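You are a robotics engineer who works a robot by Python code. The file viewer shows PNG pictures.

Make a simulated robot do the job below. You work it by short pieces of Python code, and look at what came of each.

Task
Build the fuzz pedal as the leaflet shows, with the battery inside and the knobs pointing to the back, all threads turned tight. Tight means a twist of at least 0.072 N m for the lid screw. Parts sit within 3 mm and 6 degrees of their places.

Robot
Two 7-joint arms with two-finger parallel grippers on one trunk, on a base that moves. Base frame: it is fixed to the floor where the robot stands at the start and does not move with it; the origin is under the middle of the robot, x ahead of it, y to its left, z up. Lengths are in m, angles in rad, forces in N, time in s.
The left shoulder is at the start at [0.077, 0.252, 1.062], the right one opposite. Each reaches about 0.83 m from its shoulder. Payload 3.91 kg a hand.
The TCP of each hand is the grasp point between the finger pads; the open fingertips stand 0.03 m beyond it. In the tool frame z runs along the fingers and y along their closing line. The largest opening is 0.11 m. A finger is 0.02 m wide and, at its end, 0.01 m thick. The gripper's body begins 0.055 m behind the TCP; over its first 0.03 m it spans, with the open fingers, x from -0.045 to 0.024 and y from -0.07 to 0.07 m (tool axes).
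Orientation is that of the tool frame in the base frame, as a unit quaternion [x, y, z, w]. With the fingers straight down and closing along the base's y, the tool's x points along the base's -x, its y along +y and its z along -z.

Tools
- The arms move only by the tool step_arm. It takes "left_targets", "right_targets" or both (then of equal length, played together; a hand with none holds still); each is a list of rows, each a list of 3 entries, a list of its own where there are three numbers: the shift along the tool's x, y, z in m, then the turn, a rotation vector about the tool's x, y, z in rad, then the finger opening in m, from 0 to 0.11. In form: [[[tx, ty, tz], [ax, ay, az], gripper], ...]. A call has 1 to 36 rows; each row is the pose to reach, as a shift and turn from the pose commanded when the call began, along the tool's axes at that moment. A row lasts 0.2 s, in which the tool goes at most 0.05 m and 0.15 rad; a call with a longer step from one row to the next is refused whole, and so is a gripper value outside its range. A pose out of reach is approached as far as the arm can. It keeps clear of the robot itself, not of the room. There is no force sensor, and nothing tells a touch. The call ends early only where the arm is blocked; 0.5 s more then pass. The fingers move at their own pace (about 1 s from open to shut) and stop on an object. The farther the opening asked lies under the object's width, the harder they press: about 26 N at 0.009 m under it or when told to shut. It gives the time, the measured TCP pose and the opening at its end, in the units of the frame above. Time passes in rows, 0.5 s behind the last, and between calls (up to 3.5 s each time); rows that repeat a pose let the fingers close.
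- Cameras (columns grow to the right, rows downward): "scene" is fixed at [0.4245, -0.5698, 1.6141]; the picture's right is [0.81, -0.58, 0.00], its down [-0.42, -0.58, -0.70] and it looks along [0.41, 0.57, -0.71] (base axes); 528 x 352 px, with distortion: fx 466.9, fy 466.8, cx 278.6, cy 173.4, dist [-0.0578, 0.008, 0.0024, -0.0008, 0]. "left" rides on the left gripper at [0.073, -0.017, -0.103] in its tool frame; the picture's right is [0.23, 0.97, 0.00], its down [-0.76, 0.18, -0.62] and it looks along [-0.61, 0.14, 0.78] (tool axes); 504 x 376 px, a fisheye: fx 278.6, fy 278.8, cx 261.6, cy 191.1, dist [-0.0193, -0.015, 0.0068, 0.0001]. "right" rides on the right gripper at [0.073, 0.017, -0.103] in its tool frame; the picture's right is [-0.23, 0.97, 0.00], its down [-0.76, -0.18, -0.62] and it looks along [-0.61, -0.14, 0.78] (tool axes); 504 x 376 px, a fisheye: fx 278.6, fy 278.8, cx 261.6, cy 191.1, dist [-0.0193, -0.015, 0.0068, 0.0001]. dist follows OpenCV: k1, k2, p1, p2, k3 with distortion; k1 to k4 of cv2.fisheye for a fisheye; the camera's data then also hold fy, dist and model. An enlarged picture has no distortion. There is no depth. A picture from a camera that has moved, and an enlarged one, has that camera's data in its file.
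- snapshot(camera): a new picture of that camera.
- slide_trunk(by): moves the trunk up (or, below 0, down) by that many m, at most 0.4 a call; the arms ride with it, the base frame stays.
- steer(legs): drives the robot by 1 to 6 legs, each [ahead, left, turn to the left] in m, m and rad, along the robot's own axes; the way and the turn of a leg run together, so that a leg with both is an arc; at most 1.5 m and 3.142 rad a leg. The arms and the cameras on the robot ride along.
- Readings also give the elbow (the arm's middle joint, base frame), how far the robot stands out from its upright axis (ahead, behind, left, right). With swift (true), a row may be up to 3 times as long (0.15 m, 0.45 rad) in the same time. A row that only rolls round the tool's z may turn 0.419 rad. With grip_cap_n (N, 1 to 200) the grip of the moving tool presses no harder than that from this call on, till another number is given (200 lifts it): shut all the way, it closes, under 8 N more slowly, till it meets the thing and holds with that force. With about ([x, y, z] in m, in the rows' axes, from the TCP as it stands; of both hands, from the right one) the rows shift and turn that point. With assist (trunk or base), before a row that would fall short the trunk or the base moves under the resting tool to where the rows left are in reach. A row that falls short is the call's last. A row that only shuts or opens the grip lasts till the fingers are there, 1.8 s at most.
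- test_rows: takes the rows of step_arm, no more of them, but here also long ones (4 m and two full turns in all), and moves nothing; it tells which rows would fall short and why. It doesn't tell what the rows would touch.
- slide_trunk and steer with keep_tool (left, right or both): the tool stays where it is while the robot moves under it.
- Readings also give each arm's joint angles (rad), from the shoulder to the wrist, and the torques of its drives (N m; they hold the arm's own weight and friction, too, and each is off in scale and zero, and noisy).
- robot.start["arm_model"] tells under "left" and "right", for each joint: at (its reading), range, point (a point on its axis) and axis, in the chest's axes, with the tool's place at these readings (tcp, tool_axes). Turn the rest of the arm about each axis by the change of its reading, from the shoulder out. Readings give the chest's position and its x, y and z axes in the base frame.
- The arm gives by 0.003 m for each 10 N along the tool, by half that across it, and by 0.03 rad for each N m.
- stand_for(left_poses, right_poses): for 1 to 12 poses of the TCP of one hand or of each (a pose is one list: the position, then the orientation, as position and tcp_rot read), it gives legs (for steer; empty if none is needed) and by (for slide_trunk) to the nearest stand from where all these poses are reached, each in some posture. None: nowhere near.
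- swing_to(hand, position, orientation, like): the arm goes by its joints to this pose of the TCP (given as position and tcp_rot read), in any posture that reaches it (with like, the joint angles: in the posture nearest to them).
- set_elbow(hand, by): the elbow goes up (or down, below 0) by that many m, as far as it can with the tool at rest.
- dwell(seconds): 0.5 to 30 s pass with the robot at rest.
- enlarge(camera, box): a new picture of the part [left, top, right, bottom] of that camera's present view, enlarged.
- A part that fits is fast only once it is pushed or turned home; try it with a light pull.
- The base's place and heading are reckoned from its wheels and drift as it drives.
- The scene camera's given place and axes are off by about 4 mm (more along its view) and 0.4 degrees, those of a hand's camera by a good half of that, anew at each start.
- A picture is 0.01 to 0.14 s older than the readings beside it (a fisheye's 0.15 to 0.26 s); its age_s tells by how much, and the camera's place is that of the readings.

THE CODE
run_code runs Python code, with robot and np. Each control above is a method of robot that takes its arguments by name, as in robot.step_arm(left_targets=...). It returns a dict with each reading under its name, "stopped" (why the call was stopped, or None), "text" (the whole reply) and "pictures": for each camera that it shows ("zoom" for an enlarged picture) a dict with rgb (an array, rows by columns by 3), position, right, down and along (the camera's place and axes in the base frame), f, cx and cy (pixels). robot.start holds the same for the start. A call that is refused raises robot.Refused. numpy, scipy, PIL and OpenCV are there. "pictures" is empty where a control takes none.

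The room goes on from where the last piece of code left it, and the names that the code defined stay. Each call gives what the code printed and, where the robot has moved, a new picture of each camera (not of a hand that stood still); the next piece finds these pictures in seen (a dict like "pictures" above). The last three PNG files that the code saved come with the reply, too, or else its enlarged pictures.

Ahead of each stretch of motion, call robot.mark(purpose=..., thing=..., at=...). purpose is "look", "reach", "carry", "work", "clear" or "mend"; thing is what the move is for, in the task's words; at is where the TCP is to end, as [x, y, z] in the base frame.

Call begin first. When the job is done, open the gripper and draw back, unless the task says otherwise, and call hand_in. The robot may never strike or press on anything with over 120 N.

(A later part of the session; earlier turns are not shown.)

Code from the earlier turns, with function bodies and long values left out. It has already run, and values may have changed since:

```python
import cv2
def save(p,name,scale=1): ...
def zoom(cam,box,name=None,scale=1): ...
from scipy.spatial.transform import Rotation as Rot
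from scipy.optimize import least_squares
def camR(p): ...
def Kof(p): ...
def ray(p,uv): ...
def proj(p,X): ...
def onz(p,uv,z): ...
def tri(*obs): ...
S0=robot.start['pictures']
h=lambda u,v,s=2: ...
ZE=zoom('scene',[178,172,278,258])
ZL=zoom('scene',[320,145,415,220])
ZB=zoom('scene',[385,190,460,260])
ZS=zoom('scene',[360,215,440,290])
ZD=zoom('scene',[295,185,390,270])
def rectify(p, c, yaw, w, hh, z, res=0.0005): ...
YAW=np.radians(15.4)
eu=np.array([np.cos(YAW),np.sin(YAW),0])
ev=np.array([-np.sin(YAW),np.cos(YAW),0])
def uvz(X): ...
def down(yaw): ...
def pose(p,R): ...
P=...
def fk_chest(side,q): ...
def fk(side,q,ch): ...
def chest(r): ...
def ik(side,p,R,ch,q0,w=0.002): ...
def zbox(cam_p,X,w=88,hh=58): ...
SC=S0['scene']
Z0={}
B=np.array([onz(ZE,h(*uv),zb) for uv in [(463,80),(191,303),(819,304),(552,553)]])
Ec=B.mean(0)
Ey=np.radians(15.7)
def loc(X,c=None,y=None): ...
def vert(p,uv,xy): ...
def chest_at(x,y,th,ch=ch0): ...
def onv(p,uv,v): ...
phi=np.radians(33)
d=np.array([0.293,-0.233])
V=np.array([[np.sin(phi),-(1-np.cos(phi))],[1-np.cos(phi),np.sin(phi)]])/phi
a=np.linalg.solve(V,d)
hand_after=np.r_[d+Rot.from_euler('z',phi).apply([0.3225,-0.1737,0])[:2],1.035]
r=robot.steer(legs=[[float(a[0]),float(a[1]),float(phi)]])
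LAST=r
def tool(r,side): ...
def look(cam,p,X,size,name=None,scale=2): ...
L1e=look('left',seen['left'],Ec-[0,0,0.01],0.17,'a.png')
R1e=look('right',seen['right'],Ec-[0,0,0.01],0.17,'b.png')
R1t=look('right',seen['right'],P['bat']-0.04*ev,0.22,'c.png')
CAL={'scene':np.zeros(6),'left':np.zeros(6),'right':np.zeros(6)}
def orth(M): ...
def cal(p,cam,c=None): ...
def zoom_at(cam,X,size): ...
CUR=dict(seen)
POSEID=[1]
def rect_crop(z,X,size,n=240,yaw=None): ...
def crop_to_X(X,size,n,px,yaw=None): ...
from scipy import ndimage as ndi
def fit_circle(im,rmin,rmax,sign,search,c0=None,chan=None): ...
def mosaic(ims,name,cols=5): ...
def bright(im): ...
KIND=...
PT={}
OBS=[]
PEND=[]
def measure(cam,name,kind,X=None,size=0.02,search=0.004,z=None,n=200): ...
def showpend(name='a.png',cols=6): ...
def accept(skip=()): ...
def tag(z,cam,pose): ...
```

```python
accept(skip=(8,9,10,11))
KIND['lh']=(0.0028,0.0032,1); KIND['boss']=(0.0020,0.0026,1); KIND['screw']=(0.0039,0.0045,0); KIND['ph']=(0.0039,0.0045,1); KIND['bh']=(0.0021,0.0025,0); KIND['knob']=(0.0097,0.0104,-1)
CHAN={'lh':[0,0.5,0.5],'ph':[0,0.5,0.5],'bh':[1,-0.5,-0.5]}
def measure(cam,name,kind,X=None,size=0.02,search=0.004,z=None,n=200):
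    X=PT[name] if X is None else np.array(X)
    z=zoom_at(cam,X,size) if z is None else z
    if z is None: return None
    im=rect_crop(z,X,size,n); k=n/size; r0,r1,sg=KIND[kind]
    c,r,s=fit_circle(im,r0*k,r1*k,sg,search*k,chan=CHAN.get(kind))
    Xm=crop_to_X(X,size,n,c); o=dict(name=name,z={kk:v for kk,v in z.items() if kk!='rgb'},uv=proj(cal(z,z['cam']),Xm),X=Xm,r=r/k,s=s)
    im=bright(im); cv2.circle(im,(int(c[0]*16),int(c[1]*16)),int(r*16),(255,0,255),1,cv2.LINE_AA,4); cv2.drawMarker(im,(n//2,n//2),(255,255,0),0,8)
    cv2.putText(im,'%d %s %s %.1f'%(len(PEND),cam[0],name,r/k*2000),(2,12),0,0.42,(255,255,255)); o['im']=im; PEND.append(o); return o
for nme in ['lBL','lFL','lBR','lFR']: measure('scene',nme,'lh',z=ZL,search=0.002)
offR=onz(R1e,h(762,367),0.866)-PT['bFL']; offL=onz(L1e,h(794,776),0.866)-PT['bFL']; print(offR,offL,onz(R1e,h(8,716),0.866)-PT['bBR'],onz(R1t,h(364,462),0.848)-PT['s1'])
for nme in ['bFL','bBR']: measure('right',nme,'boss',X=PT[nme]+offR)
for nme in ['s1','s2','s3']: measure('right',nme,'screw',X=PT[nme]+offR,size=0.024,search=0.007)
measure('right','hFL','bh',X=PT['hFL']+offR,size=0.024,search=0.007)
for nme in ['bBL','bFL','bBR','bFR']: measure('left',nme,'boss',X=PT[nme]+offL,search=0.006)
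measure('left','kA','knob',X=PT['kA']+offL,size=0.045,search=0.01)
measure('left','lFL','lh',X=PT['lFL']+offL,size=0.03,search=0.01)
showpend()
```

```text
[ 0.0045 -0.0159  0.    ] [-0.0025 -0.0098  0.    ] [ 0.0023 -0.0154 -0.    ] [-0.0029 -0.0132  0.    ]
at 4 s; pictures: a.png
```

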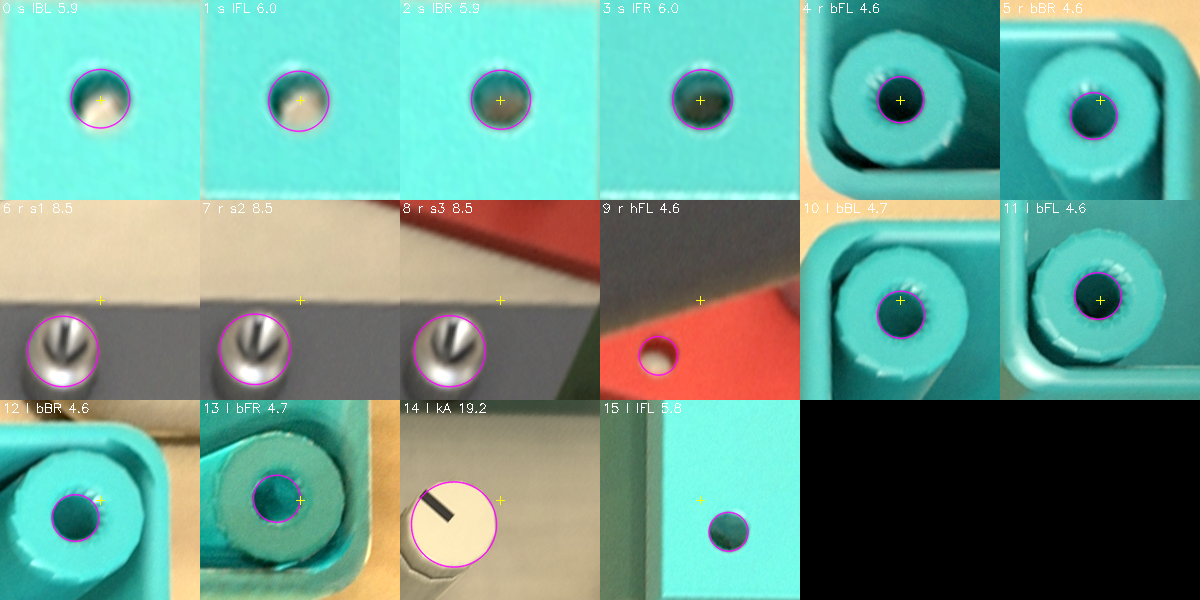

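```python
accept()
GROUPS=[['bBL','bFL','bBR','bFR'],['s1','s2','s3','s4'],['lBL','lFL','lBR','lFR','p1','p2','p3'],['hFL','hBR','hFR'],['kA','kB','kC']]
DPOSE={}; EXTRA=[]
def apply_pose(q,d):
    q=dict(q); R=Rot.from_rotvec(d[3:]).as_matrix()
    q['position']=q['position']+d[:3]
    for k in ['right','down','along']: q[k]=R@q[k]
    return q
def bundle(verbose=True):
    names=sorted({o['name'] for o in OBS}); poses=sorted({(o['z']['cam'],o['z']['pose']) for o in OBS if o['z']['cam']!='scene'})
    cams=['scene','left','right']
    x0=np.r_[np.concatenate([CAL[c] for c in cams]),np.concatenate([PT[n] for n in names]),np.concatenate([DPOSE.get(p,np.zeros(6)) for p in poses])]
    ni={n:18+3*i for i,n in enumerate(names)}; pi={p:18+3*len(names)+6*i for i,p in enumerate(poses)}
    oR=np.array([orth(camR(o['z'])) for o in OBS]); oP=np.array([o['z']['position'] for o in OBS]); 
    oD=np.array([[(o['uv'][0]-o['z']['cx'])/o['z']['f'],(o['uv'][1]-o['z']['cy'])/o['z']['f'],1] for o in OBS]); oD/=np.linalg.norm(oD,axis=1)[:,None]
    ci=np.array([cams.index(o['z']['cam'])*6 for o in OBS]); xi=np.array([ni[o['name']] for o in OBS])
    po=np.array([pi.get((o['z']['cam'],o['z']['pose']),-6) for o in OBS]); sig=np.array([o.get('sig',0.0003 if o['z']['cam']=='scene' else 0.0002) for o in OBS])
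    a3=np.arange(3)
    def res(x):
        xx=np.r_[x,np.zeros(6)]
        pos=oP+np.einsum('nij,nj->ni',oR,xx[ci[:,None]+a3])+xx[po[:,None]+a3]
        d=Rot.from_rotvec(xx[po[:,None]+3+a3]).apply(np.einsum('nij,nj->ni',oR,Rot.from_rotvec(xx[ci[:,None]+3+a3]).apply(oD)))
        w=xx[xi[:,None]+a3]-pos
        return w-d*(w*d).sum(1)[:,None]
    def f(x):
        r=[(res(x)/sig[:,None]).ravel(),x[0:3]/0.015,x[3:6]/0.015,x[6:9]/0.0022,x[9:12]/0.004,x[12:15]/0.0022,x[15:18]/0.004]
        for p in poses: r+=[x[pi[p]:pi[p]+3]/0.0005,x[pi[p]+3:pi[p]+6]/0.0015]
        for g in GROUPS:
            g=[n for n in g if n in ni]
            if len(g)>1: zs_=np.array([x[ni[n]+2] for n in g]); r.append((zs_-zs_.mean())/0.0001)
        for n in names: r.append((x[ni[n]:ni[n]+3]-x0[ni[n]:ni[n]+3])/0.03)
        for e in EXTRA: r.append(np.atleast_1d(e(lambda n:x[ni[n]:ni[n]+3],x)))
        return np.concatenate(r)
    s=least_squares(f,x0,x_scale=0.001,loss='soft_l1',f_scale=2.5)
    x=s.x; cov=np.linalg.inv(s.jac.T@s.jac); sd=np.sqrt(np.diag(cov))
    for i,c in enumerate(cams): CAL[c]=x[6*i:6*i+6].copy()
    for n in names: PT[n]=x[ni[n]:ni[n]+3].copy()
    for p in poses: DPOSE[p]=x[pi[p]:pi[p]+6].copy()
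    rr=np.linalg.norm(res(x),axis=1)*1000
    if verbose:
        for i,c in enumerate(cams): print(c,(CAL[c]*1000).round(1),'+-',(sd[6*i:6*i+6]*1000).round(1))
        print('rms mm',np.sqrt((rr**2).mean()).round(3),'worst',[(OBS[i]['name'],OBS[i]['z']['cam'],OBS[i]['z']['pose'],round(rr[i],2)) for i in np.argsort(-rr)[:4]])
    return {n:sd[ni[n]:ni[n]+3] for n in names}
SD=bundle()
def pp(*ns):
    for n in ns: print(n,PT[n],(SD[n]*1000).round(1) if n in SD else '')
pp('bBL','bFL','bBR','bFR','s1','lFL','hFL','kA')
print(np.linalg.norm(PT['bBL']-PT['bBR']),np.linalg.norm(PT['bBL']-PT['bFL']),np.linalg.norm(PT['lBL']-PT['lBR']),np.linalg.norm(PT['lBL']-PT['lFL']))
```

```text
scene [ 8.9  5.6 -1.4 -2.8 -0.2  2.7] +- [6.2 5.5 5.4 5.1 6.  2.6]
left [-0.9  1.3 -0.2 -1.4 -1.9 -2.1] +- [2.  1.9 1.8 3.5 3.2 3. ]
right [ 2.  -1.  -0.2  0.2  1.8 -2. ] +- [2.1 1.8 1.7 3.5 3.7 2.8]
rms mm 0.027 worst [('bFL', 'scene', 0, np.float64(0.07)), ('s1', 'scene', 0, np.float64(0.06)), ('bBR', 'right', 1, np.float64(0.05)), ('bBL', 'scene', 0, np.float64(0.04))]
bBL [0.7344 0.0702 0.8627] [2.3 2.  2.8]
bFL [0.6382 0.0433 0.8627] [1.9 1.9 2.8]
bBR [ 0.7678 -0.0503  0.8627] [2.4 1.9 2.8]
bFR [ 0.6717 -0.0773  0.8627] [2.  1.9 2.8]
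s1 [ 0.9456 -0.2211  0.8405] [3.5 2.5 3.2]
lFL [ 0.9445 -0.0584  0.845 ] [3.5 2.1 3. ]
hFL [ 0.9992 -0.2496  0.828 ] [4.1 2.7 3.5]
kA [ 0.9016 -0.0786  0.8421] [3.2 2.  3. ]
0.12506851863333812 0.09989347529378212 0.12488942326038052 0.10001170147324506
at 4 s; pictures: none, as the robot has not moved
```

```python
# nominal mount: camera looks at the TCP
def mount(side):
    sg=-1 if side=='left' else 1
    al=np.array([-0.6074,-sg*0.1424,0.7815]); al/=np.linalg.norm(al)
    rt=np.array([al[1]/-al[0],1,0.]); rt=np.array([-al[1],al[0],0.]); rt=rt/np.linalg.norm(rt)*np.sign(rt[1]); dn=np.cross(al,rt)
    return np.array([0.073,sg*0.017,-0.103]),np.stack([rt,dn,al],1)
print(mount('left')[1].T,mount('right')[1].T)
def intool(z,side=None,calib=True):
    side=z['cam'] if side is None else side
    t,R=mount(side); q=dict(z); q['position']=t; q['right'],q['down'],q['along']=R[:,0],R[:,1],R[:,2]
    return cal(q,side) if calib else q
def plane_img(p,o,ax,ay,w,hh,res):
    U,V=np.meshgrid((np.arange(int(w/res))-int(w/res)/2)*res,(np.arange(int(hh/res))-int(hh/res)/2)*res)
    X=np.array(o)+U[...,None]*np.array(ax)+V[...,None]*np.array(ay)
    uv=proj(p,X.reshape(-1,3)).reshape(U.shape+(2,)).astype(np.float32)
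    return cv2.remap(p['rgb'],uv[...,0],uv[...,1],cv2.INTER_CUBIC)
def grid(im,res,step,c=(0,0),col=(255,255,0)):
    im=np.ascontiguousarray(im); Hh,Ww=im.shape[:2]; ov=im.copy()
    for k in range(int(np.ceil((c[0]-Ww/2*res)/step)),int((c[0]+Ww/2*res)/step)+1):
        u=int(round(Ww/2+(k*step-c[0])/res)); cv2.line(ov,(u,0),(u,Hh),col,1); cv2.putText(im,'%g'%round(k*step*1000,1),(u+1,11),0,0.35,(255,255,255))
    for k in range(int(np.ceil((c[1]-Hh/2*res)/step)),int((c[1]+Hh/2*res)/step)+1):
        v=int(round(Hh/2+(k*step-c[1])/res)); cv2.line(ov,(0,v),(Ww,v),col,1); cv2.putText(im,'%g'%round(k*step*1000,1),(1,v-2),0,0.35,(255,255,255))
    return cv2.addWeighted(im,0.75,ov,0.25,0)
zr1=tag(zoom('right',[70,140,190,260]),'right',1); zr2=tag(zoom('right',[345,100,465,220]),'right',1)
a=grid(bright(plane_img(intool(zr1,calib=False),[0.01,-0.06,0.005],[0,1,0],[0,0,1],0.05,0.07,0.0001)),0.0001,0.005,(-0.06,0.005))
b=grid(bright(plane_img(intool(zr2,calib=False),[0.01,0.06,0.005],[0,1,0],[0,0,1],0.05,0.07,0.0001)),0.0001,0.005,(0.06,0.005))
save(np.hstack([a,b]),'a.png')
save(np.hstack([bright(zr1['rgb']),bright(zr2['rgb'])]),'b.png')
```

```text
[[ 0.2283  0.9736 -0.    ]
 [-0.7609  0.1784 -0.6239]
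 [-0.6074  0.1424  0.7815]] [[-0.2283  0.9736 -0.    ]
 [-0.7609 -0.1784 -0.6239]
 [-0.6074 -0.1424  0.7815]]
at 4 s; pictures: a.png, b.png
```

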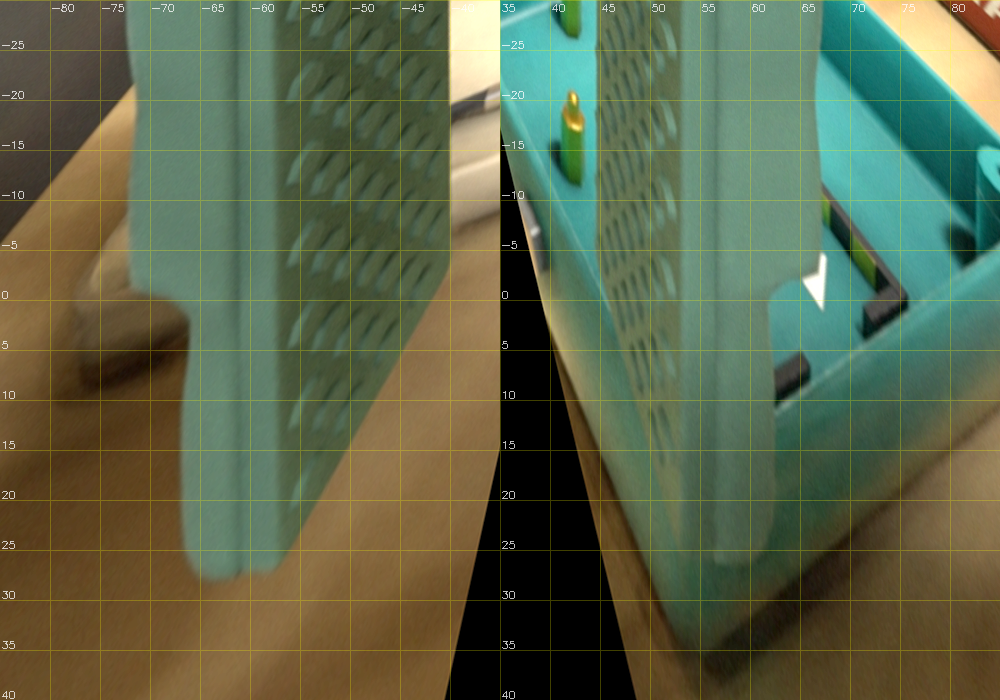

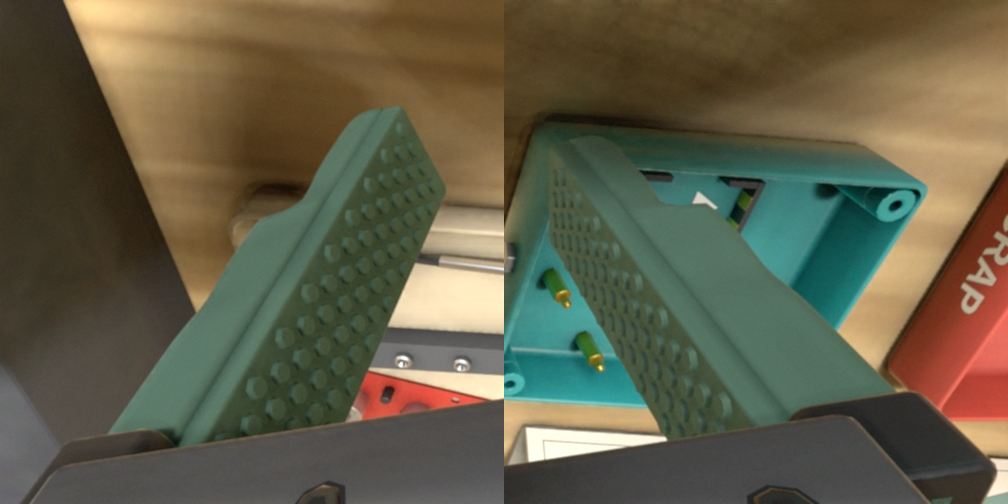

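```python
zl1=tag(zoom('left',[70,100,190,220]),'left',1); zl2=tag(zoom('left',[330,140,450,260]),'left',1)
a=grid(bright(plane_img(intool(zl1,calib=False),[0.01,-0.055,0.005],[0,1,0],[0,0,1],0.05,0.07,0.0001)),0.0001,0.005,(-0.055,0.005))
b=grid(bright(plane_img(intool(zl2,calib=False),[0.01,0.055,0.005],[0,1,0],[0,0,1],0.05,0.07,0.0001)),0.0001,0.005,(0.055,0.005))
save(np.hstack([a,b]),'a.png')
```

```text
at 4 s; pictures: a.png
```

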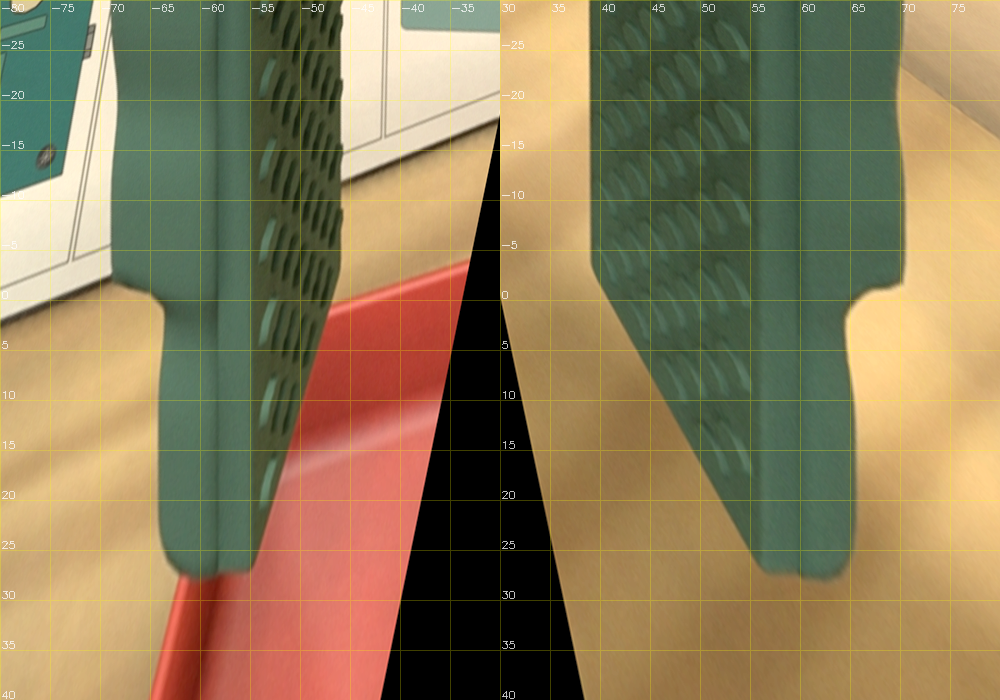

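```python
ZT=0.0278; HW=0.0096
def finger_con(side,yz,X,line=False):
    t,R=mount(side); d=R.T@(np.array([0.01,yz[0]/1000,yz[1]/1000])-t); d/=np.linalg.norm(d); i=6 if side=='left' else 12; X=np.array(X)
    def e(getp,x):
        o=t+R@x[i:i+3]; dd=R@Rot.from_rotvec(x[i+3:i+6]).apply(d); Y=o+dd*(X[0]-o[0])/dd[0]
        return np.array([(Y[1]-X[1])/0.0002]) if line else np.array([(Y[1]-X[1])/0.00025,(Y[2]-X[2])/0.001])
    return e
w=0.0551
EXTRA[:]=[finger_con('right',(-57.35,27.1),(HW,-w,ZT)),finger_con('right',(53.1,26.7),(HW,w,ZT)),finger_con('right',(-40.1,-3.3),(-HW,-w,ZT)),finger_con('right',(-57.4,-25),(HW,-w,0),1),finger_con('right',(53.0,-25),(HW,w,0),1),
 finger_con('left',(-54.8,27.2),(HW,-w,ZT)),finger_con('left',(56.3,27.2),(HW,w,ZT)),finger_con('left',(-46,-3.0),(-HW,-w,ZT)),finger_con('left',(39.1,-3.2),(-HW,w,ZT)),finger_con('left',(-54.7,-25),(HW,-w,0),1),finger_con('left',(56.2,-25),(HW,w,0),1)]
SD=bundle(); pp('bBL','bFR','s1','lFL','hFL','kA')
zbt=PT['hFL'][2]-0.0016+0.0175
c=cal(Z0['bat'],'scene'); BC=np.array([onz(c,h(*uv),zbt) for uv in [(406,203),(281,362),(808,397),(686,562)]]); print(BC,BC.mean(0))
dl=(BC[0]+BC[1]-BC[2]-BC[3])/2; print('len',np.linalg.norm(dl),'yaw',np.degrees(np.arctan2(-dl[0],dl[1])))
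from scipy.spatial.transform import Slerp
CMD={'right':[np.array([0.6641,-0.2097,1.0338]),down(0.571)],'left':[np.array([0.5524,0.2039,1.0702]),down(0.571)]}
GRIP={'right':0.11,'left':0.11}
def plan(side,wps,v=0.04,w=0.14,blend=0.03,vend=None,acc=0.5):
    """wps: list of (pos,Rot). smooth, eased poses, one per row"""
    W=[CMD[side]]+[(np.array(p,float),R) for p,R in wps]
    L=[max(np.linalg.norm(b[0]-a[0]),(a[1].inv()*b[1]).magnitude()*v/w,1e-6) for a,b in zip(W[:-1],W[1:])]
    S=np.r_[0,np.cumsum(L)]; n=600; s=np.linspace(0,S[-1],n)
    pos=np.stack([np.interp(s,S,[x[0][k] for x in W]) for k in range(3)],1)
    rot=Slerp(S,Rot.concatenate([x[1] for x in W]))(np.clip(s,0,S[-1])); q=rot.as_quat()
    for i in range(1,n):
        if q[i]@q[i-1]<0: q[i]*=-1
    A=np.c_[pos,q]; Bm=A.copy(); hw=int(blend/S[-1]*n) if len(W)>2 else 0
    for i in range(n):
        k=min(hw,i//2,(n-1-i)//2)
        if k>0: Bm[i]=A[i-k:i+k+1].mean(0)
    pos=Bm[:,:3]; rot=Rot.from_quat(Bm[:,3:])
    ds=np.maximum(np.linalg.norm(np.diff(pos,axis=0),axis=1)/v,(rot[:-1].inv()*rot[1:]).magnitude()/w)+1e-9; u=np.r_[0,np.cumsum(ds)]; U=u[-1]
    um=(u[1:]+u[:-1])/2; sp=np.minimum(1,np.minimum(np.sqrt(2*acc*um),np.sqrt(2*acc*0.6*(U-um))))
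    t=np.r_[0,np.cumsum(ds/sp)]; N=max(1,int(np.ceil(t[-1]))); tt=np.linspace(0,t[-1],N+1)[1:]
    ii=np.interp(tt,t,np.arange(n)); sl=Slerp(np.arange(n),rot)
    out=[(np.array([np.interp(i,np.arange(n),pos[:,k]) for k in range(3)]),sl(min(i,n-1))) for i in ii]; out[-1]=(W[-1][0],W[-1][1])
    return out
def to_rows(base,poses,grips):
    p0,R0_=base; rows=[]; prev=np.zeros(3)
    for (p,R),g in zip(poses,grips):
        rv=(R0_.inv()*R).as_rotvec(); a=np.linalg.norm(rv)
        if a>1e-6:
            alt=rv*(a-2*np.pi)/a
            if np.linalg.norm(alt-prev)<np.linalg.norm(rv-prev): rv=alt
        prev=rv; rows.append([[round(float(x),6) for x in R0_.inv().apply(p-p0)],[round(float(x),6) for x in rv],float(g)])
    return rows
LOG=[]
def after(r):
    global LAST
    LAST=r; POSEID[0]+=1; CUR.clear()
    if r['stopped']: print('STOPPED:',r['stopped']); print(r['text'][:600])
def status(side,r=None):
    r=LAST if r is None else r; p,R=tool(r,side)
    print(side,'t',r['time_s'],'pos',p,'err mm',((p-CMD[side][0])*1000).round(1),'rot mrad',((R*CMD[side][1].inv()).as_rotvec()*1000).round(0),'grip',r[side+'_grip_width'],'q',r[side+'_joint angles'],'elbow',uvz(r[side+'_elbow']).round(3),'tq',r[side+'_joint torques'],'chestz',r['chest position'][2])
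def play(tr,grips=None,test=False,quiet=False,**kw):
    """tr: {side: poses}; grips: {side: value or list}"""
    grips=grips or {}; N=max(len(v) for v in tr.values()); G={}
    tr={s:list(v)+[v[-1]]*(N-len(v)) for s,v in tr.items()}
    for s in tr:
        g=grips.get(s,GRIP[s]); g=[g]*N if np.isscalar(g) else list(g); G[s]=g+[g[-1]]*(N-len(g))
    if test:
        st=max(1,int(np.ceil(N/36))); idx=list(range(N-1,-1,-st))[::-1]
        r=robot.test_rows(**{s+'_targets':to_rows(CMD[s],[tr[s][i] for i in idx],[G[s][i] for i in idx]) for s in tr}); print(N,'rows;',r['text']); return r
    for i in range(0,N,36):
        r=robot.step_arm(**{s+'_targets':to_rows(CMD[s],tr[s][i:i+36],G[s][i:i+36]) for s in tr},**kw)
        for s in tr:
            j=min(i+36,N)-1; CMD[s]=[np.array(tr[s][j][0]),tr[s][j][1]]; GRIP[s]=G[s][j]; LOG.append((s,CMD[s][0].copy(),CMD[s][1],r[s+'_position'],r[s+'_tcp_rot'],r[s+'_joint angles'],r[s+'_joint torques']))
        after(r)
        if r['stopped']: break
    if not quiet:
        for s in tr: status(s)
    return r
def go(side,wps,grip=None,test=False,hold=0,v=0.04,w=0.14,blend=0.03,**kw):
    ps=plan(side,wps,v=v,w=w,blend=blend); ps+=[ps[-1]]*hold
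    return play({side:ps},None if grip is None else {side:grip},test=test,**kw)
def mark(purpose,thing,at): robot.mark(purpose=purpose,thing=thing,at=[round(float(x),4) for x in at])
byaw=np.arctan2(-dl[0],dl[1]); bc=BC.mean(0)
tgt=np.r_[bc[:2],0.935]
go('right',[(tgt,down(byaw-np.pi/2))],0.036,test=True)
EcW=np.mean([PT[n] for n in GROUPS[0]],0)
hold_c=EcW+Rot.from_euler('z',Ey).apply([-0.028,0,0])
r=robot.test_rows(right_targets=to_rows(CMD['right'],[(tgt,down(byaw-np.pi/2)),((tgt+hold_c)/2+[0,0,0.04],down(Ey)),(hold_c+[0,0,0.07],down(Ey+np.pi/2)),(hold_c+[0,0,-0.003],down(Ey+np.pi/2))],[0.036]*4)); print(r['text'])
```

```text
scene [ 8.4  4.4 -1.6 -4.8  0.5  1.7] +- [5.4 5.  3.  4.9 5.5 1.9]
left [-0.6 -0.4  1.4 -1.9 -1.6 -2.9] +- [0.4 0.5 0.4 2.7 2.3 2.1]
right [ 1.9 -0.6  1.   1.3  1.9 -3.4] +- [0.4 0.5 0.5 2.7 2.6 2. ]
rms mm 0.027 worst [('bBR', 'left', 1, np.float64(0.07)), ('bBR', 'right', 1, np.float64(0.05)), ('s1', 'scene', 0, np.float64(0.05)), ('hFL', 'scene', 0, np.float64(0.05))]
bBL [0.7346 0.0703 0.861 ] [1.1 0.7 1.4]
bFR [ 0.672  -0.0771  0.861 ] [1.  0.8 1.4]
s1 [ 0.9469 -0.221   0.8384] [2.2 1.1 2. ]
lFL [ 0.9453 -0.0583  0.8432] [2.  1.  1.7]
hFL [ 1.0008 -0.2496  0.8257] [2.6 1.2 2.3]
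kA [ 0.9023 -0.0785  0.8403] [1.8 0.9 1.6]
[[ 0.918  -0.132   0.8416]
 [ 0.8949 -0.1401  0.8416]
 [ 0.9334 -0.1731  0.8416]
 [ 0.9102 -0.1813  0.8416]] [ 0.9141 -0.1566  0.8416]
len 0.04392473530312623 yaw 20.43414447362013
16 rows; every row is in reach
every row is in reach
at 4 s; pictures: scene
```

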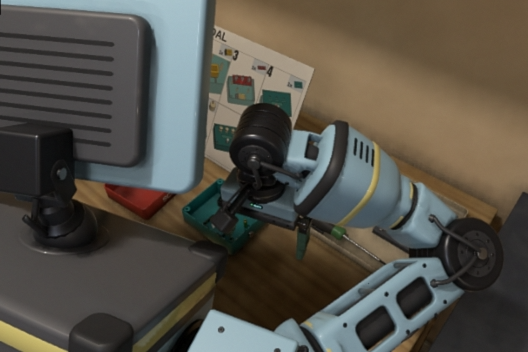

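```python
sc=cal(SC,'scene'); lb=onz(sc,h(540,390),0.823); print('leaflet BR',uvz(lb),'top',onv(sc,h(628,137),uvz(lb)[1]))
mark('reach','battery',np.r_[bc[:2],0.86])
go('right',[(tgt,down(byaw-np.pi/2))],0.036)
```

```text
leaflet BR [ 0.7918 -0.2157  0.823 ] top [ 0.938  -0.2157  1.0826]
right t 7.1 pos [ 0.9161 -0.1558  0.9346] err mm [ 2.   0.8 -0.4] rot mrad [ 2.  6. -4.] grip 0.0365 q [2.171, 0.785, -1.445, 1.6, -1.532, 1.723, -0.534] elbow [ 0.683 -0.655  1.081] tq [18.79, -0.14, 6.74, -0.67, -0.03, -0.14, 0.17] chestz 1.0753
at 7 s; pictures: scene, right
```

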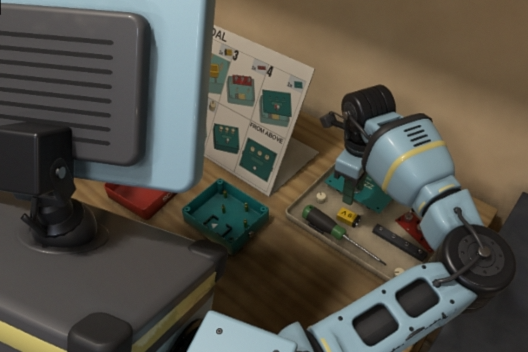

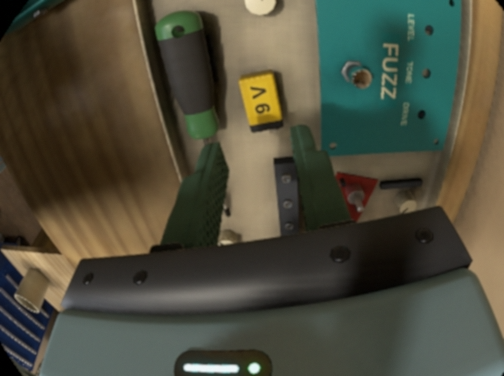

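```python
def fresh():
    CUR.clear(); CUR.update({k:v for k,v in seen.items()})
fresh()
for n in ['lFR','lBR']: measure('right',n,'lh')
for n in ['p1','p2','p3']: measure('right',n,'ph')
for n in ['s1','s2','s3']: measure('right',n,'screw')
for n in ['kA','kB','kC']: measure('right',n,'knob',size=0.036)
showpend()
zb2=zoom_at('right',bc,0.075); save(zb2,'b.png',1.5)
zsw=zoom_at('right',PT['p2']-0.055*eu+[0,0,0.012],0.04); save(zsw,'c.png',1.5)
```

```text
at 7 s; pictures: a.png, b.png, c.png
```

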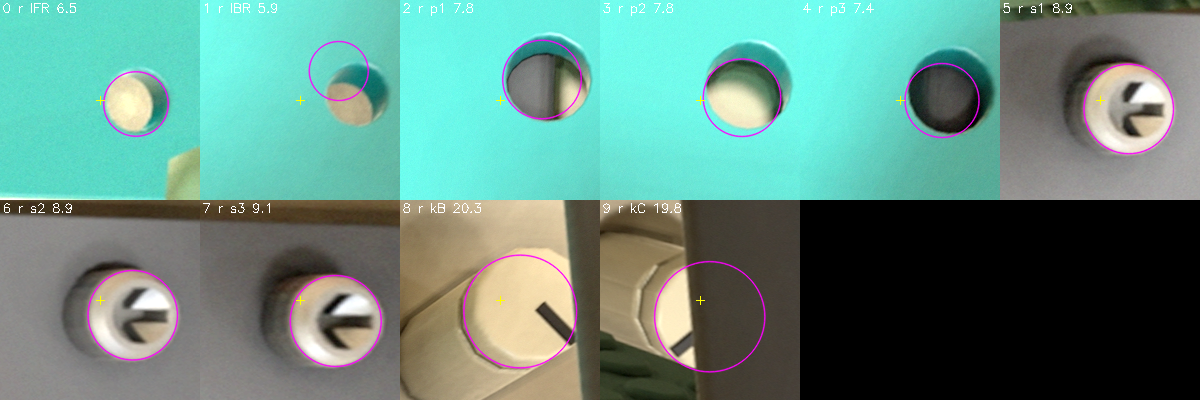

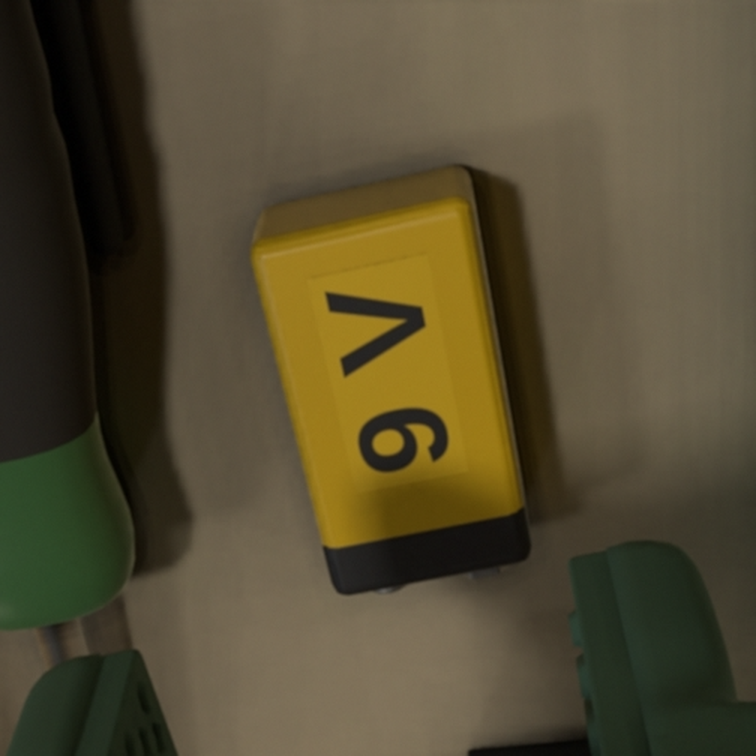

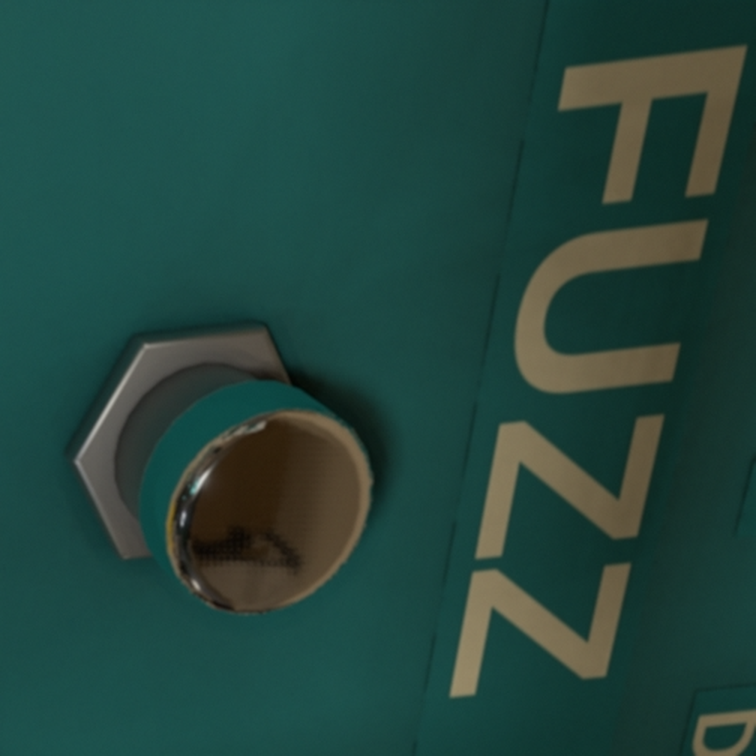

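```python
accept(skip=(1,2,3,4,8,9))
for o in OBS:
    if o['name'][0]=='s': o['sig']=0.0005
SD=bundle(False)
def measure(cam,name,kind,X=None,size=0.02,search=0.004,z=None,n=200):
    X=PT[name] if X is None else np.array(X)
    z=zoom_at(cam,X,size) if z is None else z
    if z is None: return None
    im=rect_crop(z,X,size,n); k=n/size; r0,r1,sg=KIND[kind]
    if kind in ('lh','ph','bh'):
        f=cv2.GaussianBlur(im.astype(float),(0,0),1.0); med=np.median(f.reshape(-1,3),0)
        d=np.minimum(np.linalg.norm(f-med,axis=2)/np.linalg.norm(med),0.22)*1000
        c,r,s=fit_circle(np.dstack([d]*3),r0*k,r1*k,-1,search*k)
    else: c,r,s=fit_circle(im,r0*k,r1*k,sg,search*k)
    Xm=crop_to_X(X,size,n,c); o=dict(name=name,z={kk:v for kk,v in z.items() if kk!='rgb'},uv=proj(cal(z,z['cam']),Xm),X=Xm,r=r/k,s=s)
    if kind=='screw': o['sig']=0.0005
    im=bright(im); cv2.circle(im,(int(c[0]*16),int(c[1]*16)),int(r*16),(255,0,255),1,cv2.LINE_AA,4); cv2.drawMarker(im,(n//2,n//2),(255,255,0),0,8)
    cv2.putText(im,'%d %s %s %.1f'%(len(PEND),cam[0],name,r/k*2000),(2,12),0,0.42,(255,255,255)); o['im']=im; PEND.append(o); return o
KIND['ph']=(0.0041,0.0044,1); KIND['lh']=(0.00295,0.0032,1)
for n in ['lBR']: measure('right',n,'lh')
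for n in ['p1','p2','p3']: measure('right',n,'ph')
showpend(); pp('bBL','bFR','s1','lFL','hFL','kA')
```

```text
bBL [0.735  0.0695 0.8612] [0.7 0.6 1.1]
bFR [ 0.672  -0.0779  0.8612] [0.6 0.7 1.1]
s1 [ 0.9464 -0.2223  0.8391] [0.8 0.9 1.2]
lFL [ 0.9453 -0.0596  0.8441] [1.  0.7 1.3]
hFL [ 1.0007 -0.2509  0.8258] [1.2 1.  1.5]
kA [ 0.9024 -0.0798  0.841 ] [0.9 0.7 1.3]
at 7 s; pictures: a.png
```

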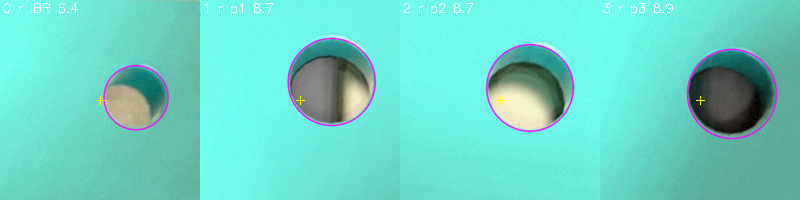

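```python
accept(); SD=bundle(); pp('bBL','bFR','s1','s4','lFL','lBR','p2','hFL','kA')
print({k:(v*1000).round(1) for k,v in DPOSE.items()})
print(np.linalg.norm(PT['bBL']-PT['bBR']),np.linalg.norm(PT['bBL']-PT['bFL']),np.linalg.norm(PT['lBL']-PT['lBR']),np.linalg.norm(PT['lBL']-PT['lFL']))
def cz(z):
    q=cal(z,z['cam']); k=(z['cam'],z['pose'])
    return apply_pose(q,DPOSE[k]) if k in DPOSE else q
a,b=cz(Z0['bat']),cz(zb2)
for u1,u2 in [((738,364),(524,510)),((626,521),(325,547)),((466,286),(424,317))]:
    print(tri((a,h(*u1)),(b,h(*u2,1.5))))
```

```text
scene [-3.3  8.6 -3.6 -1.1 13.5  3.8] +- [4.1 3.9 1.7 3.6 4.  1.5]
left [-0.2 -0.8  1.3 -4.5 -4.1 -0.7] +- [0.3 0.5 0.4 2.5 1.9 1.9]
right [ 1.9 -0.4  0.9  3.   1.8 -4.4] +- [0.4 0.5 0.5 2.3 2.3 2. ]
rms mm 0.183 worst [('s3', 'right', 1, np.float64(0.44)), ('p1', 'scene', 0, np.float64(0.35)), ('lBR', 'scene', 0, np.float64(0.34)), ('s3', 'right', 2, np.float64(0.33))]
bBL [0.7357 0.0695 0.8606] [0.6 0.5 1. ]
bFR [ 0.6718 -0.0777  0.8606] [0.5 0.7 1. ]
s1 [ 0.947 -0.223  0.838] [0.8 0.8 1. ]
s4 [ 0.9693 -0.3108  0.838 ] [1.1 1.1 1. ]
lFL [ 0.9466 -0.0604  0.8432] [0.9 0.6 1.1]
lBR [ 1.0752 -0.1572  0.8432] [1.1 0.8 1.1]
p2 [ 1.0387 -0.1016  0.8432] [1.  0.7 1.1]
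hFL [ 1.0023 -0.2517  0.8239] [1.2 0.9 1.3]
kA [ 0.9032 -0.0804  0.8402] [0.8 0.6 1.1]
{('left', 1): array([ 0.4, -0.2,  0.3, -0.2, -2.5, -0.7]), ('right', 1): array([-0.2, -0.5,  0. , -0.7,  1.1, -3. ]), ('right', 2): array([-0.1,  0.7, -0.3,  0.7,  0.8,  3.4])}
0.12519194651636542 0.1004160762796906 0.12562316264950452 0.10116775667987223
(array([ 0.9333, -0.1668,  0.8383]), [0.0003, 0.0003])
(array([ 0.9097, -0.1751,  0.8395]), [0.0005, 0.0005])
(array([ 0.9175, -0.1445,  0.8396]), [0.0002, 0.0002])
at 7 s; pictures: none, as the robot has not moved
```

```python
import inspect
PS=[0.0012,0.003]
src=inspect.getsource(bundle) if False else None
def bundle(verbose=True):
    names=sorted({o['name'] for o in OBS}); poses=sorted({(o['z']['cam'],o['z']['pose']) for o in OBS if o['z']['cam']!='scene'})
    cams=['scene','left','right']
    x0=np.r_[np.concatenate([CAL[c] for c in cams]),np.concatenate([PT[n] for n in names]),np.concatenate([DPOSE.get(p,np.zeros(6)) for p in poses])]
    ni={n:18+3*i for i,n in enumerate(names)}; pi={p:18+3*len(names)+6*i for i,p in enumerate(poses)}
    oR=np.array([orth(camR(o['z'])) for o in OBS]); oP=np.array([o['z']['position'] for o in OBS]); 
    oD=np.array([[(o['uv'][0]-o['z']['cx'])/o['z']['f'],(o['uv'][1]-o['z']['cy'])/o['z']['f'],1] for o in OBS]); oD/=np.linalg.norm(oD,axis=1)[:,None]
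    ci=np.array([cams.index(o['z']['cam'])*6 for o in OBS]); xi=np.array([ni[o['name']] for o in OBS])
    po=np.array([pi.get((o['z']['cam'],o['z']['pose']),-6) for o in OBS]); sig=np.array([o.get('sig',0.00015) for o in OBS])
    a3=np.arange(3)
    def res(x):
        xx=np.r_[x,np.zeros(6)]
        pos=oP+np.einsum('nij,nj->ni',oR,xx[ci[:,None]+a3])+xx[po[:,None]+a3]
        d=Rot.from_rotvec(xx[po[:,None]+3+a3]).apply(np.einsum('nij,nj->ni',oR,Rot.from_rotvec(xx[ci[:,None]+3+a3]).apply(oD)))
        w=xx[xi[:,None]+a3]-pos
        return w-d*(w*d).sum(1)[:,None]
    def f(x):
        r=[(res(x)/sig[:,None]).ravel(),x[0:3]/0.015,x[3:6]/0.007,x[6:9]/0.0018,x[9:12]/0.003,x[12:15]/0.0018,x[15:18]/0.003]
        for p in poses: r+=[x[pi[p]:pi[p]+3]/PS[0],x[pi[p]+3:pi[p]+6]/PS[1]]
        for g in GROUPS:
            g=[n for n in g if n in ni]
            if len(g)>1: zs_=np.array([x[ni[n]+2] for n in g]); r.append((zs_-zs_.mean())/0.0001)
        for a_,b_,d_ in DIST:
            if a_ in ni and b_ in ni: r.append([(np.linalg.norm(x[ni[a_]:ni[a_]+3]-x[ni[b_]:ni[b_]+3])-d_)/0.0001])
        for n in names: r.append((x[ni[n]:ni[n]+3]-x0[ni[n]:ni[n]+3])/0.03)
        for e in EXTRA: r.append(np.atleast_1d(e(lambda n:x[ni[n]:ni[n]+3],x)))
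        return np.concatenate(r)
    s=least_squares(f,x0,x_scale=0.001,loss='soft_l1',f_scale=2.5)
    x=s.x; cov=np.linalg.inv(s.jac.T@s.jac); sd=np.sqrt(np.diag(cov))
    for i,c in enumerate(cams): CAL[c]=x[6*i:6*i+6].copy()
    for n in names: PT[n]=x[ni[n]:ni[n]+3].copy()
    for p in poses: DPOSE[p]=x[pi[p]:pi[p]+6].copy()
    rr=np.linalg.norm(res(x),axis=1)*1000
    if verbose:
        for i,c in enumerate(cams): print(c,(CAL[c]*1000).round(1),'+-',(sd[6*i:6*i+6]*1000).round(1))
        print('cost',round(s.cost,1),'rms mm',np.sqrt((rr**2).mean()).round(3),'worst',[(OBS[i]['name'],OBS[i]['z']['cam'],OBS[i]['z']['pose'],float(round(rr[i],2))) for i in np.argsort(-rr)[:5]])
        print({k:(v*1000).round(1).tolist() for k,v in list(DPOSE.items())[-6:]})
    return {n:sd[ni[n]:ni[n]+3] for n in names}
DIST=[]
for k in 'bl': DIST+=[(k+'BL',k+'BR',0.125),(k+'FL',k+'FR',0.125),(k+'BL',k+'FL',0.1),(k+'BR',k+'FR',0.1),(k+'BL',k+'FR',np.hypot(.125,.1)),(k+'BR',k+'FL',np.hypot(.125,.1))]
SD=bundle(); pp('bBL','bFR','s1','s4','lFL','lBR','p1','p2','p3','hFL','kA')
g=GROUPS[2]; GROUPS[2]=[]; SD=bundle(); pp('lFL','lFR','lBL','lBR','p1','p2','p3'); GROUPS[2]=g
```

```text
scene [ 5.   5.3 -2.1 -4.   5.3  4.3] +- [2.3 2.1 1.2 1.8 2.3 1.7]
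left [-0.6 -0.4  1.4 -1.6 -1.4 -0.3] +- [0.3 0.4 0.4 2.1 2.  2. ]
right [ 1.9 -0.7  0.8  0.1  1.8 -3.8] +- [0.4 0.5 0.5 2.2 2.2 2.2]
cost 14.5 rms mm 0.072 worst [('s3', 'right', 2, 0.2), ('s3', 'right', 1, 0.16), ('s1', 'right', 2, 0.15), ('s1', 'scene', 0, 0.15), ('lFR', 'right', 2, 0.12)]
{('left', 1): [1.3, -0.4, 0.5, -0.4, -4.0, -1.5], ('right', 1): [-0.4, -0.3, -0.2, -0.5, 1.4, -3.5], ('right', 2): [-0.9, 0.7, -0.4, -0.3, 2.9, 11.2]}
bBL [0.7358 0.0693 0.8613] [0.9 0.8 0.9]
bFR [ 0.6725 -0.0777  0.8613] [0.9 0.8 0.9]
s1 [ 0.9468 -0.2227  0.8389] [1.1 1.  1. ]
s4 [ 0.9693 -0.31    0.8389] [1.3 1.2 1. ]
lFL [ 0.9461 -0.06    0.8437] [0.9 1.  1. ]
lBR [ 1.0741 -0.1561  0.8437] [0.9 1.2 1. ]
p1 [ 1.0283 -0.0662  0.8437] [0.9 1.1 1. ]
p2 [ 1.0373 -0.101   0.8437] [0.9 1.1 1. ]
p3 [ 1.0463 -0.136   0.8437] [0.9 1.1 1. ]
hFL [ 1.0008 -0.2514  0.826 ] [1.1 1.1 1.3]
kA [ 0.9029 -0.0801  0.8407] [0.9 0.9 1. ]
scene [ 3.8  6.7 -2.2 -2.6  6.6  4.1] +- [2.5 2.5 1.2 2.3 2.5 1.8]
left [-0.6 -0.5  1.4 -1.9 -1.3 -0.3] +- [0.3 0.4 0.4 2.1 2.  2. ]
right [ 1.9 -0.7  0.8 -0.1  1.8 -3.5] +- [0.4 0.5 0.5 2.2 2.2 2.2]
cost 13.4 rms mm 0.079 worst [('s3', 'right', 2, 0.23), ('s3', 'right', 1, 0.2), ('s1', 'right', 2, 0.19), ('s1', 'scene', 0, 0.17), ('lFR', 'scene', 0, 0.13)]
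{('left', 1): [1.3, -0.5, 0.5, -0.3, -4.3, -1.5], ('right', 1): [-0.4, -0.3, -0.3, -0.8, 1.1, -3.5], ('right', 2): [-0.9, 0.9, -0.2, -0.4, 2.1, 10.0]}
lFL [ 0.9463 -0.0601  0.8436] [0.9 1.  1. ]
lFR [ 0.9775 -0.1812  0.8437] [1.  1.  1.1]
lBL [ 1.0432 -0.0352  0.8441] [0.9 1.1 1.1]
lBR [ 1.0743 -0.1563  0.844 ] [0.9 1.2 1.1]
p1 [ 1.0286 -0.0662  0.8439] [1.1 1.1 1.3]
p2 [ 1.0377 -0.1011  0.8437] [1.  1.1 1.2]
p3 [ 1.0464 -0.1361  0.844 ] [1.  1.1 1.1]
at 7 s; pictures: none, as the robot has not moved
```

```python
PS[:]=[0.001,0.005]; SD=bundle(); pp('bBL','bFR','s1','lFL','hFL','kA')
def truetool(z,refined=True):
    q=cz(z) if refined else cal(z,z['cam']); m=intool(z); R=orth(camR(q))@camR(m).T
    return q['position']-R@m['position'],Rot.from_matrix(R)
def offs(z):
    s=z['cam']; p,R=truetool(z); p0,R0_=truetool(z,False); pr_,Rr=tool(LAST,s); pf,Rf,_,_=fk(s,np.array(LAST[s+'_joint angles']),chest(LAST))
    for n,(a,b) in dict(true=(p,R),picture=(p0,R0_),reading=(pr_,Rr),fk=(pf,Rot.from_matrix(orth(Rf)))).items():
        print('  %-8s'%n,((a-CMD[s][0])*1000).round(1),((b*CMD[s][1].inv()).as_rotvec()*1000).round(1))
    return p-CMD[s][0],R*CMD[s][1].inv()
Dp,DR=offs(zb2)
def topview(z,X,w,hh,yaw,res=0.0001,step=0.005):
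    return grid(bright(rectify(cz(z),X,yaw,w*(1+1e-9),hh*(1+1e-9),X[2],res)),res,step)
X=np.r_[bc[:2],0.8405]
save(np.hstack([topview(zb2,X,0.06,0.05,byaw),topview(Z0['bat'],X,0.06,0.05,byaw)]),'a.png')
X2=np.r_[bc[:2],0.842]; zh=zoom_at('right',X2-0.02*eu,0.11)
save(topview(zh,X2,0.12,0.09,byaw,0.00015),'b.png')
```

```text
scene [ 5.6  5.  -2.2 -4.3  4.7  3.8] +- [2.3 2.1 1.1 1.8 2.4 1.9]
left [-0.8 -0.4  1.4 -1.  -0.3 -0.4] +- [0.4 0.4 0.4 2.2 2.2 2.2]
right [ 1.9 -0.7  0.8 -0.   1.7 -3. ] +- [0.4 0.5 0.5 2.3 2.3 2.3]
cost 9.9 rms mm 0.062 worst [('s3', 'right', 2, 0.19), ('s1', 'scene', 0, 0.14), ('s1', 'right', 2, 0.12), ('s3', 'right', 1, 0.11), ('lFL', 'scene', 0, 0.1)]
{('left', 1): [1.0, -0.4, 0.2, -0.8, -5.5, -1.9], ('right', 1): [-0.3, -0.1, -0.1, -1.8, 1.2, -2.7], ('right', 2): [-0.7, 0.4, -0.1, 0.8, 4.5, 13.9]}
bBL [0.7358 0.0694 0.8613] [0.8 0.8 0.9]
bFR [ 0.6725 -0.0777  0.8613] [0.8 0.8 0.9]
s1 [ 0.947  -0.2226  0.8389] [1.1 1.1 1. ]
lFL [ 0.9461 -0.06    0.8437] [0.8 1.  1. ]
hFL [ 1.0009 -0.2514  0.8262] [1.1 1.2 1.2]
kA [ 0.903  -0.08    0.8408] [0.8 1.  1. ]
  true     [ 0.6 -0.1  0.9] [-0.1 11.  11.3]
  picture  [ 0.7 -0.7  1.1] [-0.9  6.5 -2.6]
  reading  [ 2.   0.8 -0.4] [ 1.8  6.1 -4. ]
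  fk       [ 0.7 -0.4  1.2] [ 1.5  5.9 -2.4]
at 7 s; pictures: a.png, b.png
```

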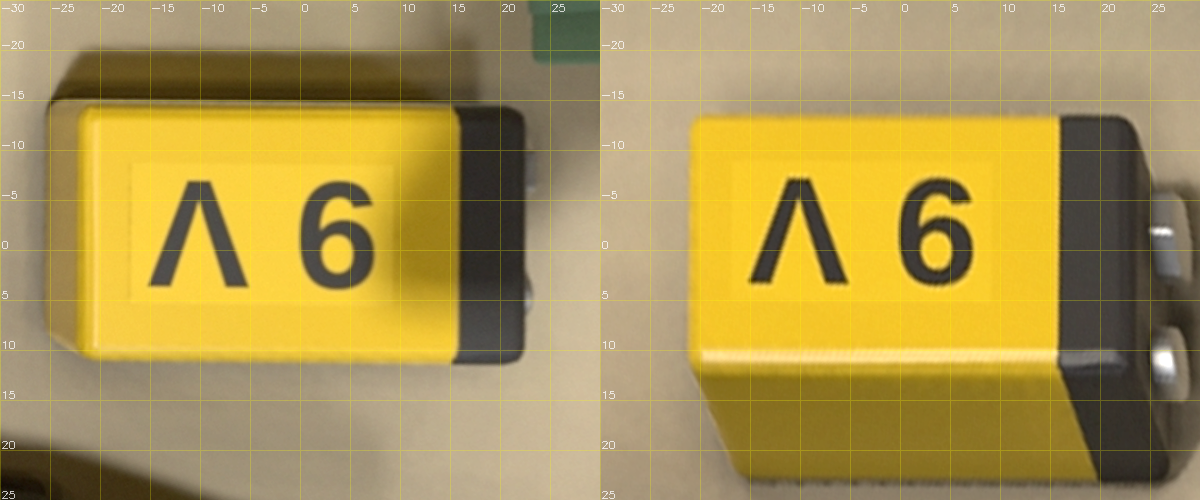

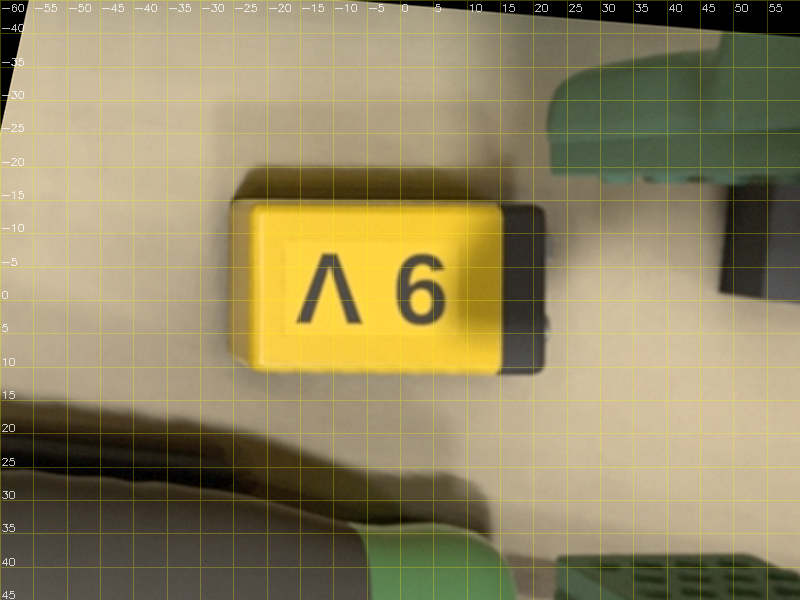

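```python
def dirs(y): return np.array([np.cos(y),np.sin(y),0]),np.array([-np.sin(y),np.cos(y),0])
bu,bv=dirs(byaw)
g=np.r_[bc[:2],0.861]+0.0015*bu-0.002*bv
Rg=Rot.from_rotvec([0,-0.005,-0.006])*down(byaw-np.pi/2)
ps=plan('right',[(g-Dp,Rg)],v=0.025)
r=play({'right':ps+[ps[-1]]*2},{'right':[0.036]*(len(ps)+1)+[0.0]})
```

```text
right t 9.1 pos [ 0.9163 -0.1572  0.8601] err mm [ 0.7  0.7 -0. ] rot mrad [-1.  3. -1.] grip 0.0252 q [2.068, 0.799, -1.517, 1.621, -1.618, 1.581, -0.529] elbow [ 0.68  -0.659  1.051] tq [19.06, 0.0, 6.53, -0.58, 0.09, -0.11, 0.14] chestz 1.0742
at 9 s; pictures: scene, right
```

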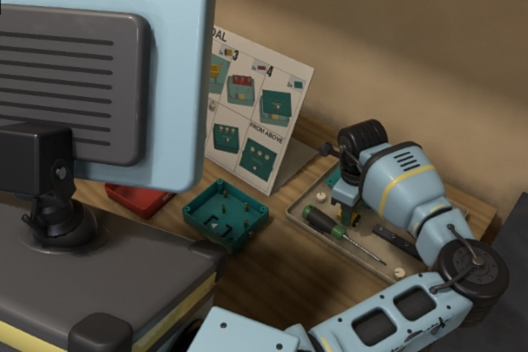

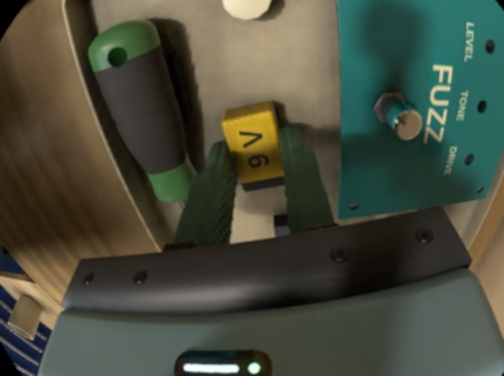

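```python
fresh()
for n in ['lFR','lBR']: measure('right',n,'lh')
for n in ['p1','p2','p3']: measure('right',n,'ph')
showpend()
zb3=zoom_at('right',np.r_[bc[:2],0.841],0.07)
zsc=zoom_at('scene',np.r_[bc[:2],0.845],0.09); save(zsc,'c.png',1.5)
def inhand(z,zt,w=0.06,hh=0.06,c=(0,0),res=0.0001,step=0.005):
    # image right = tool y, image down = -tool x ... labels: right=y, down=-x
    return grid(bright(plane_img(intool(z),[c[0],c[1],zt],[0,1,0],[-1,0,0],w,hh,res)),res,step,(c[1],-c[0]))
save(inhand(zb3,0.0195),'b.png')
zsw3=zoom_at('right',PT['p2']-0.058*eu+[0,0,0.012],0.045)
```

```text
at 9 s; pictures: a.png, c.png, b.png
```

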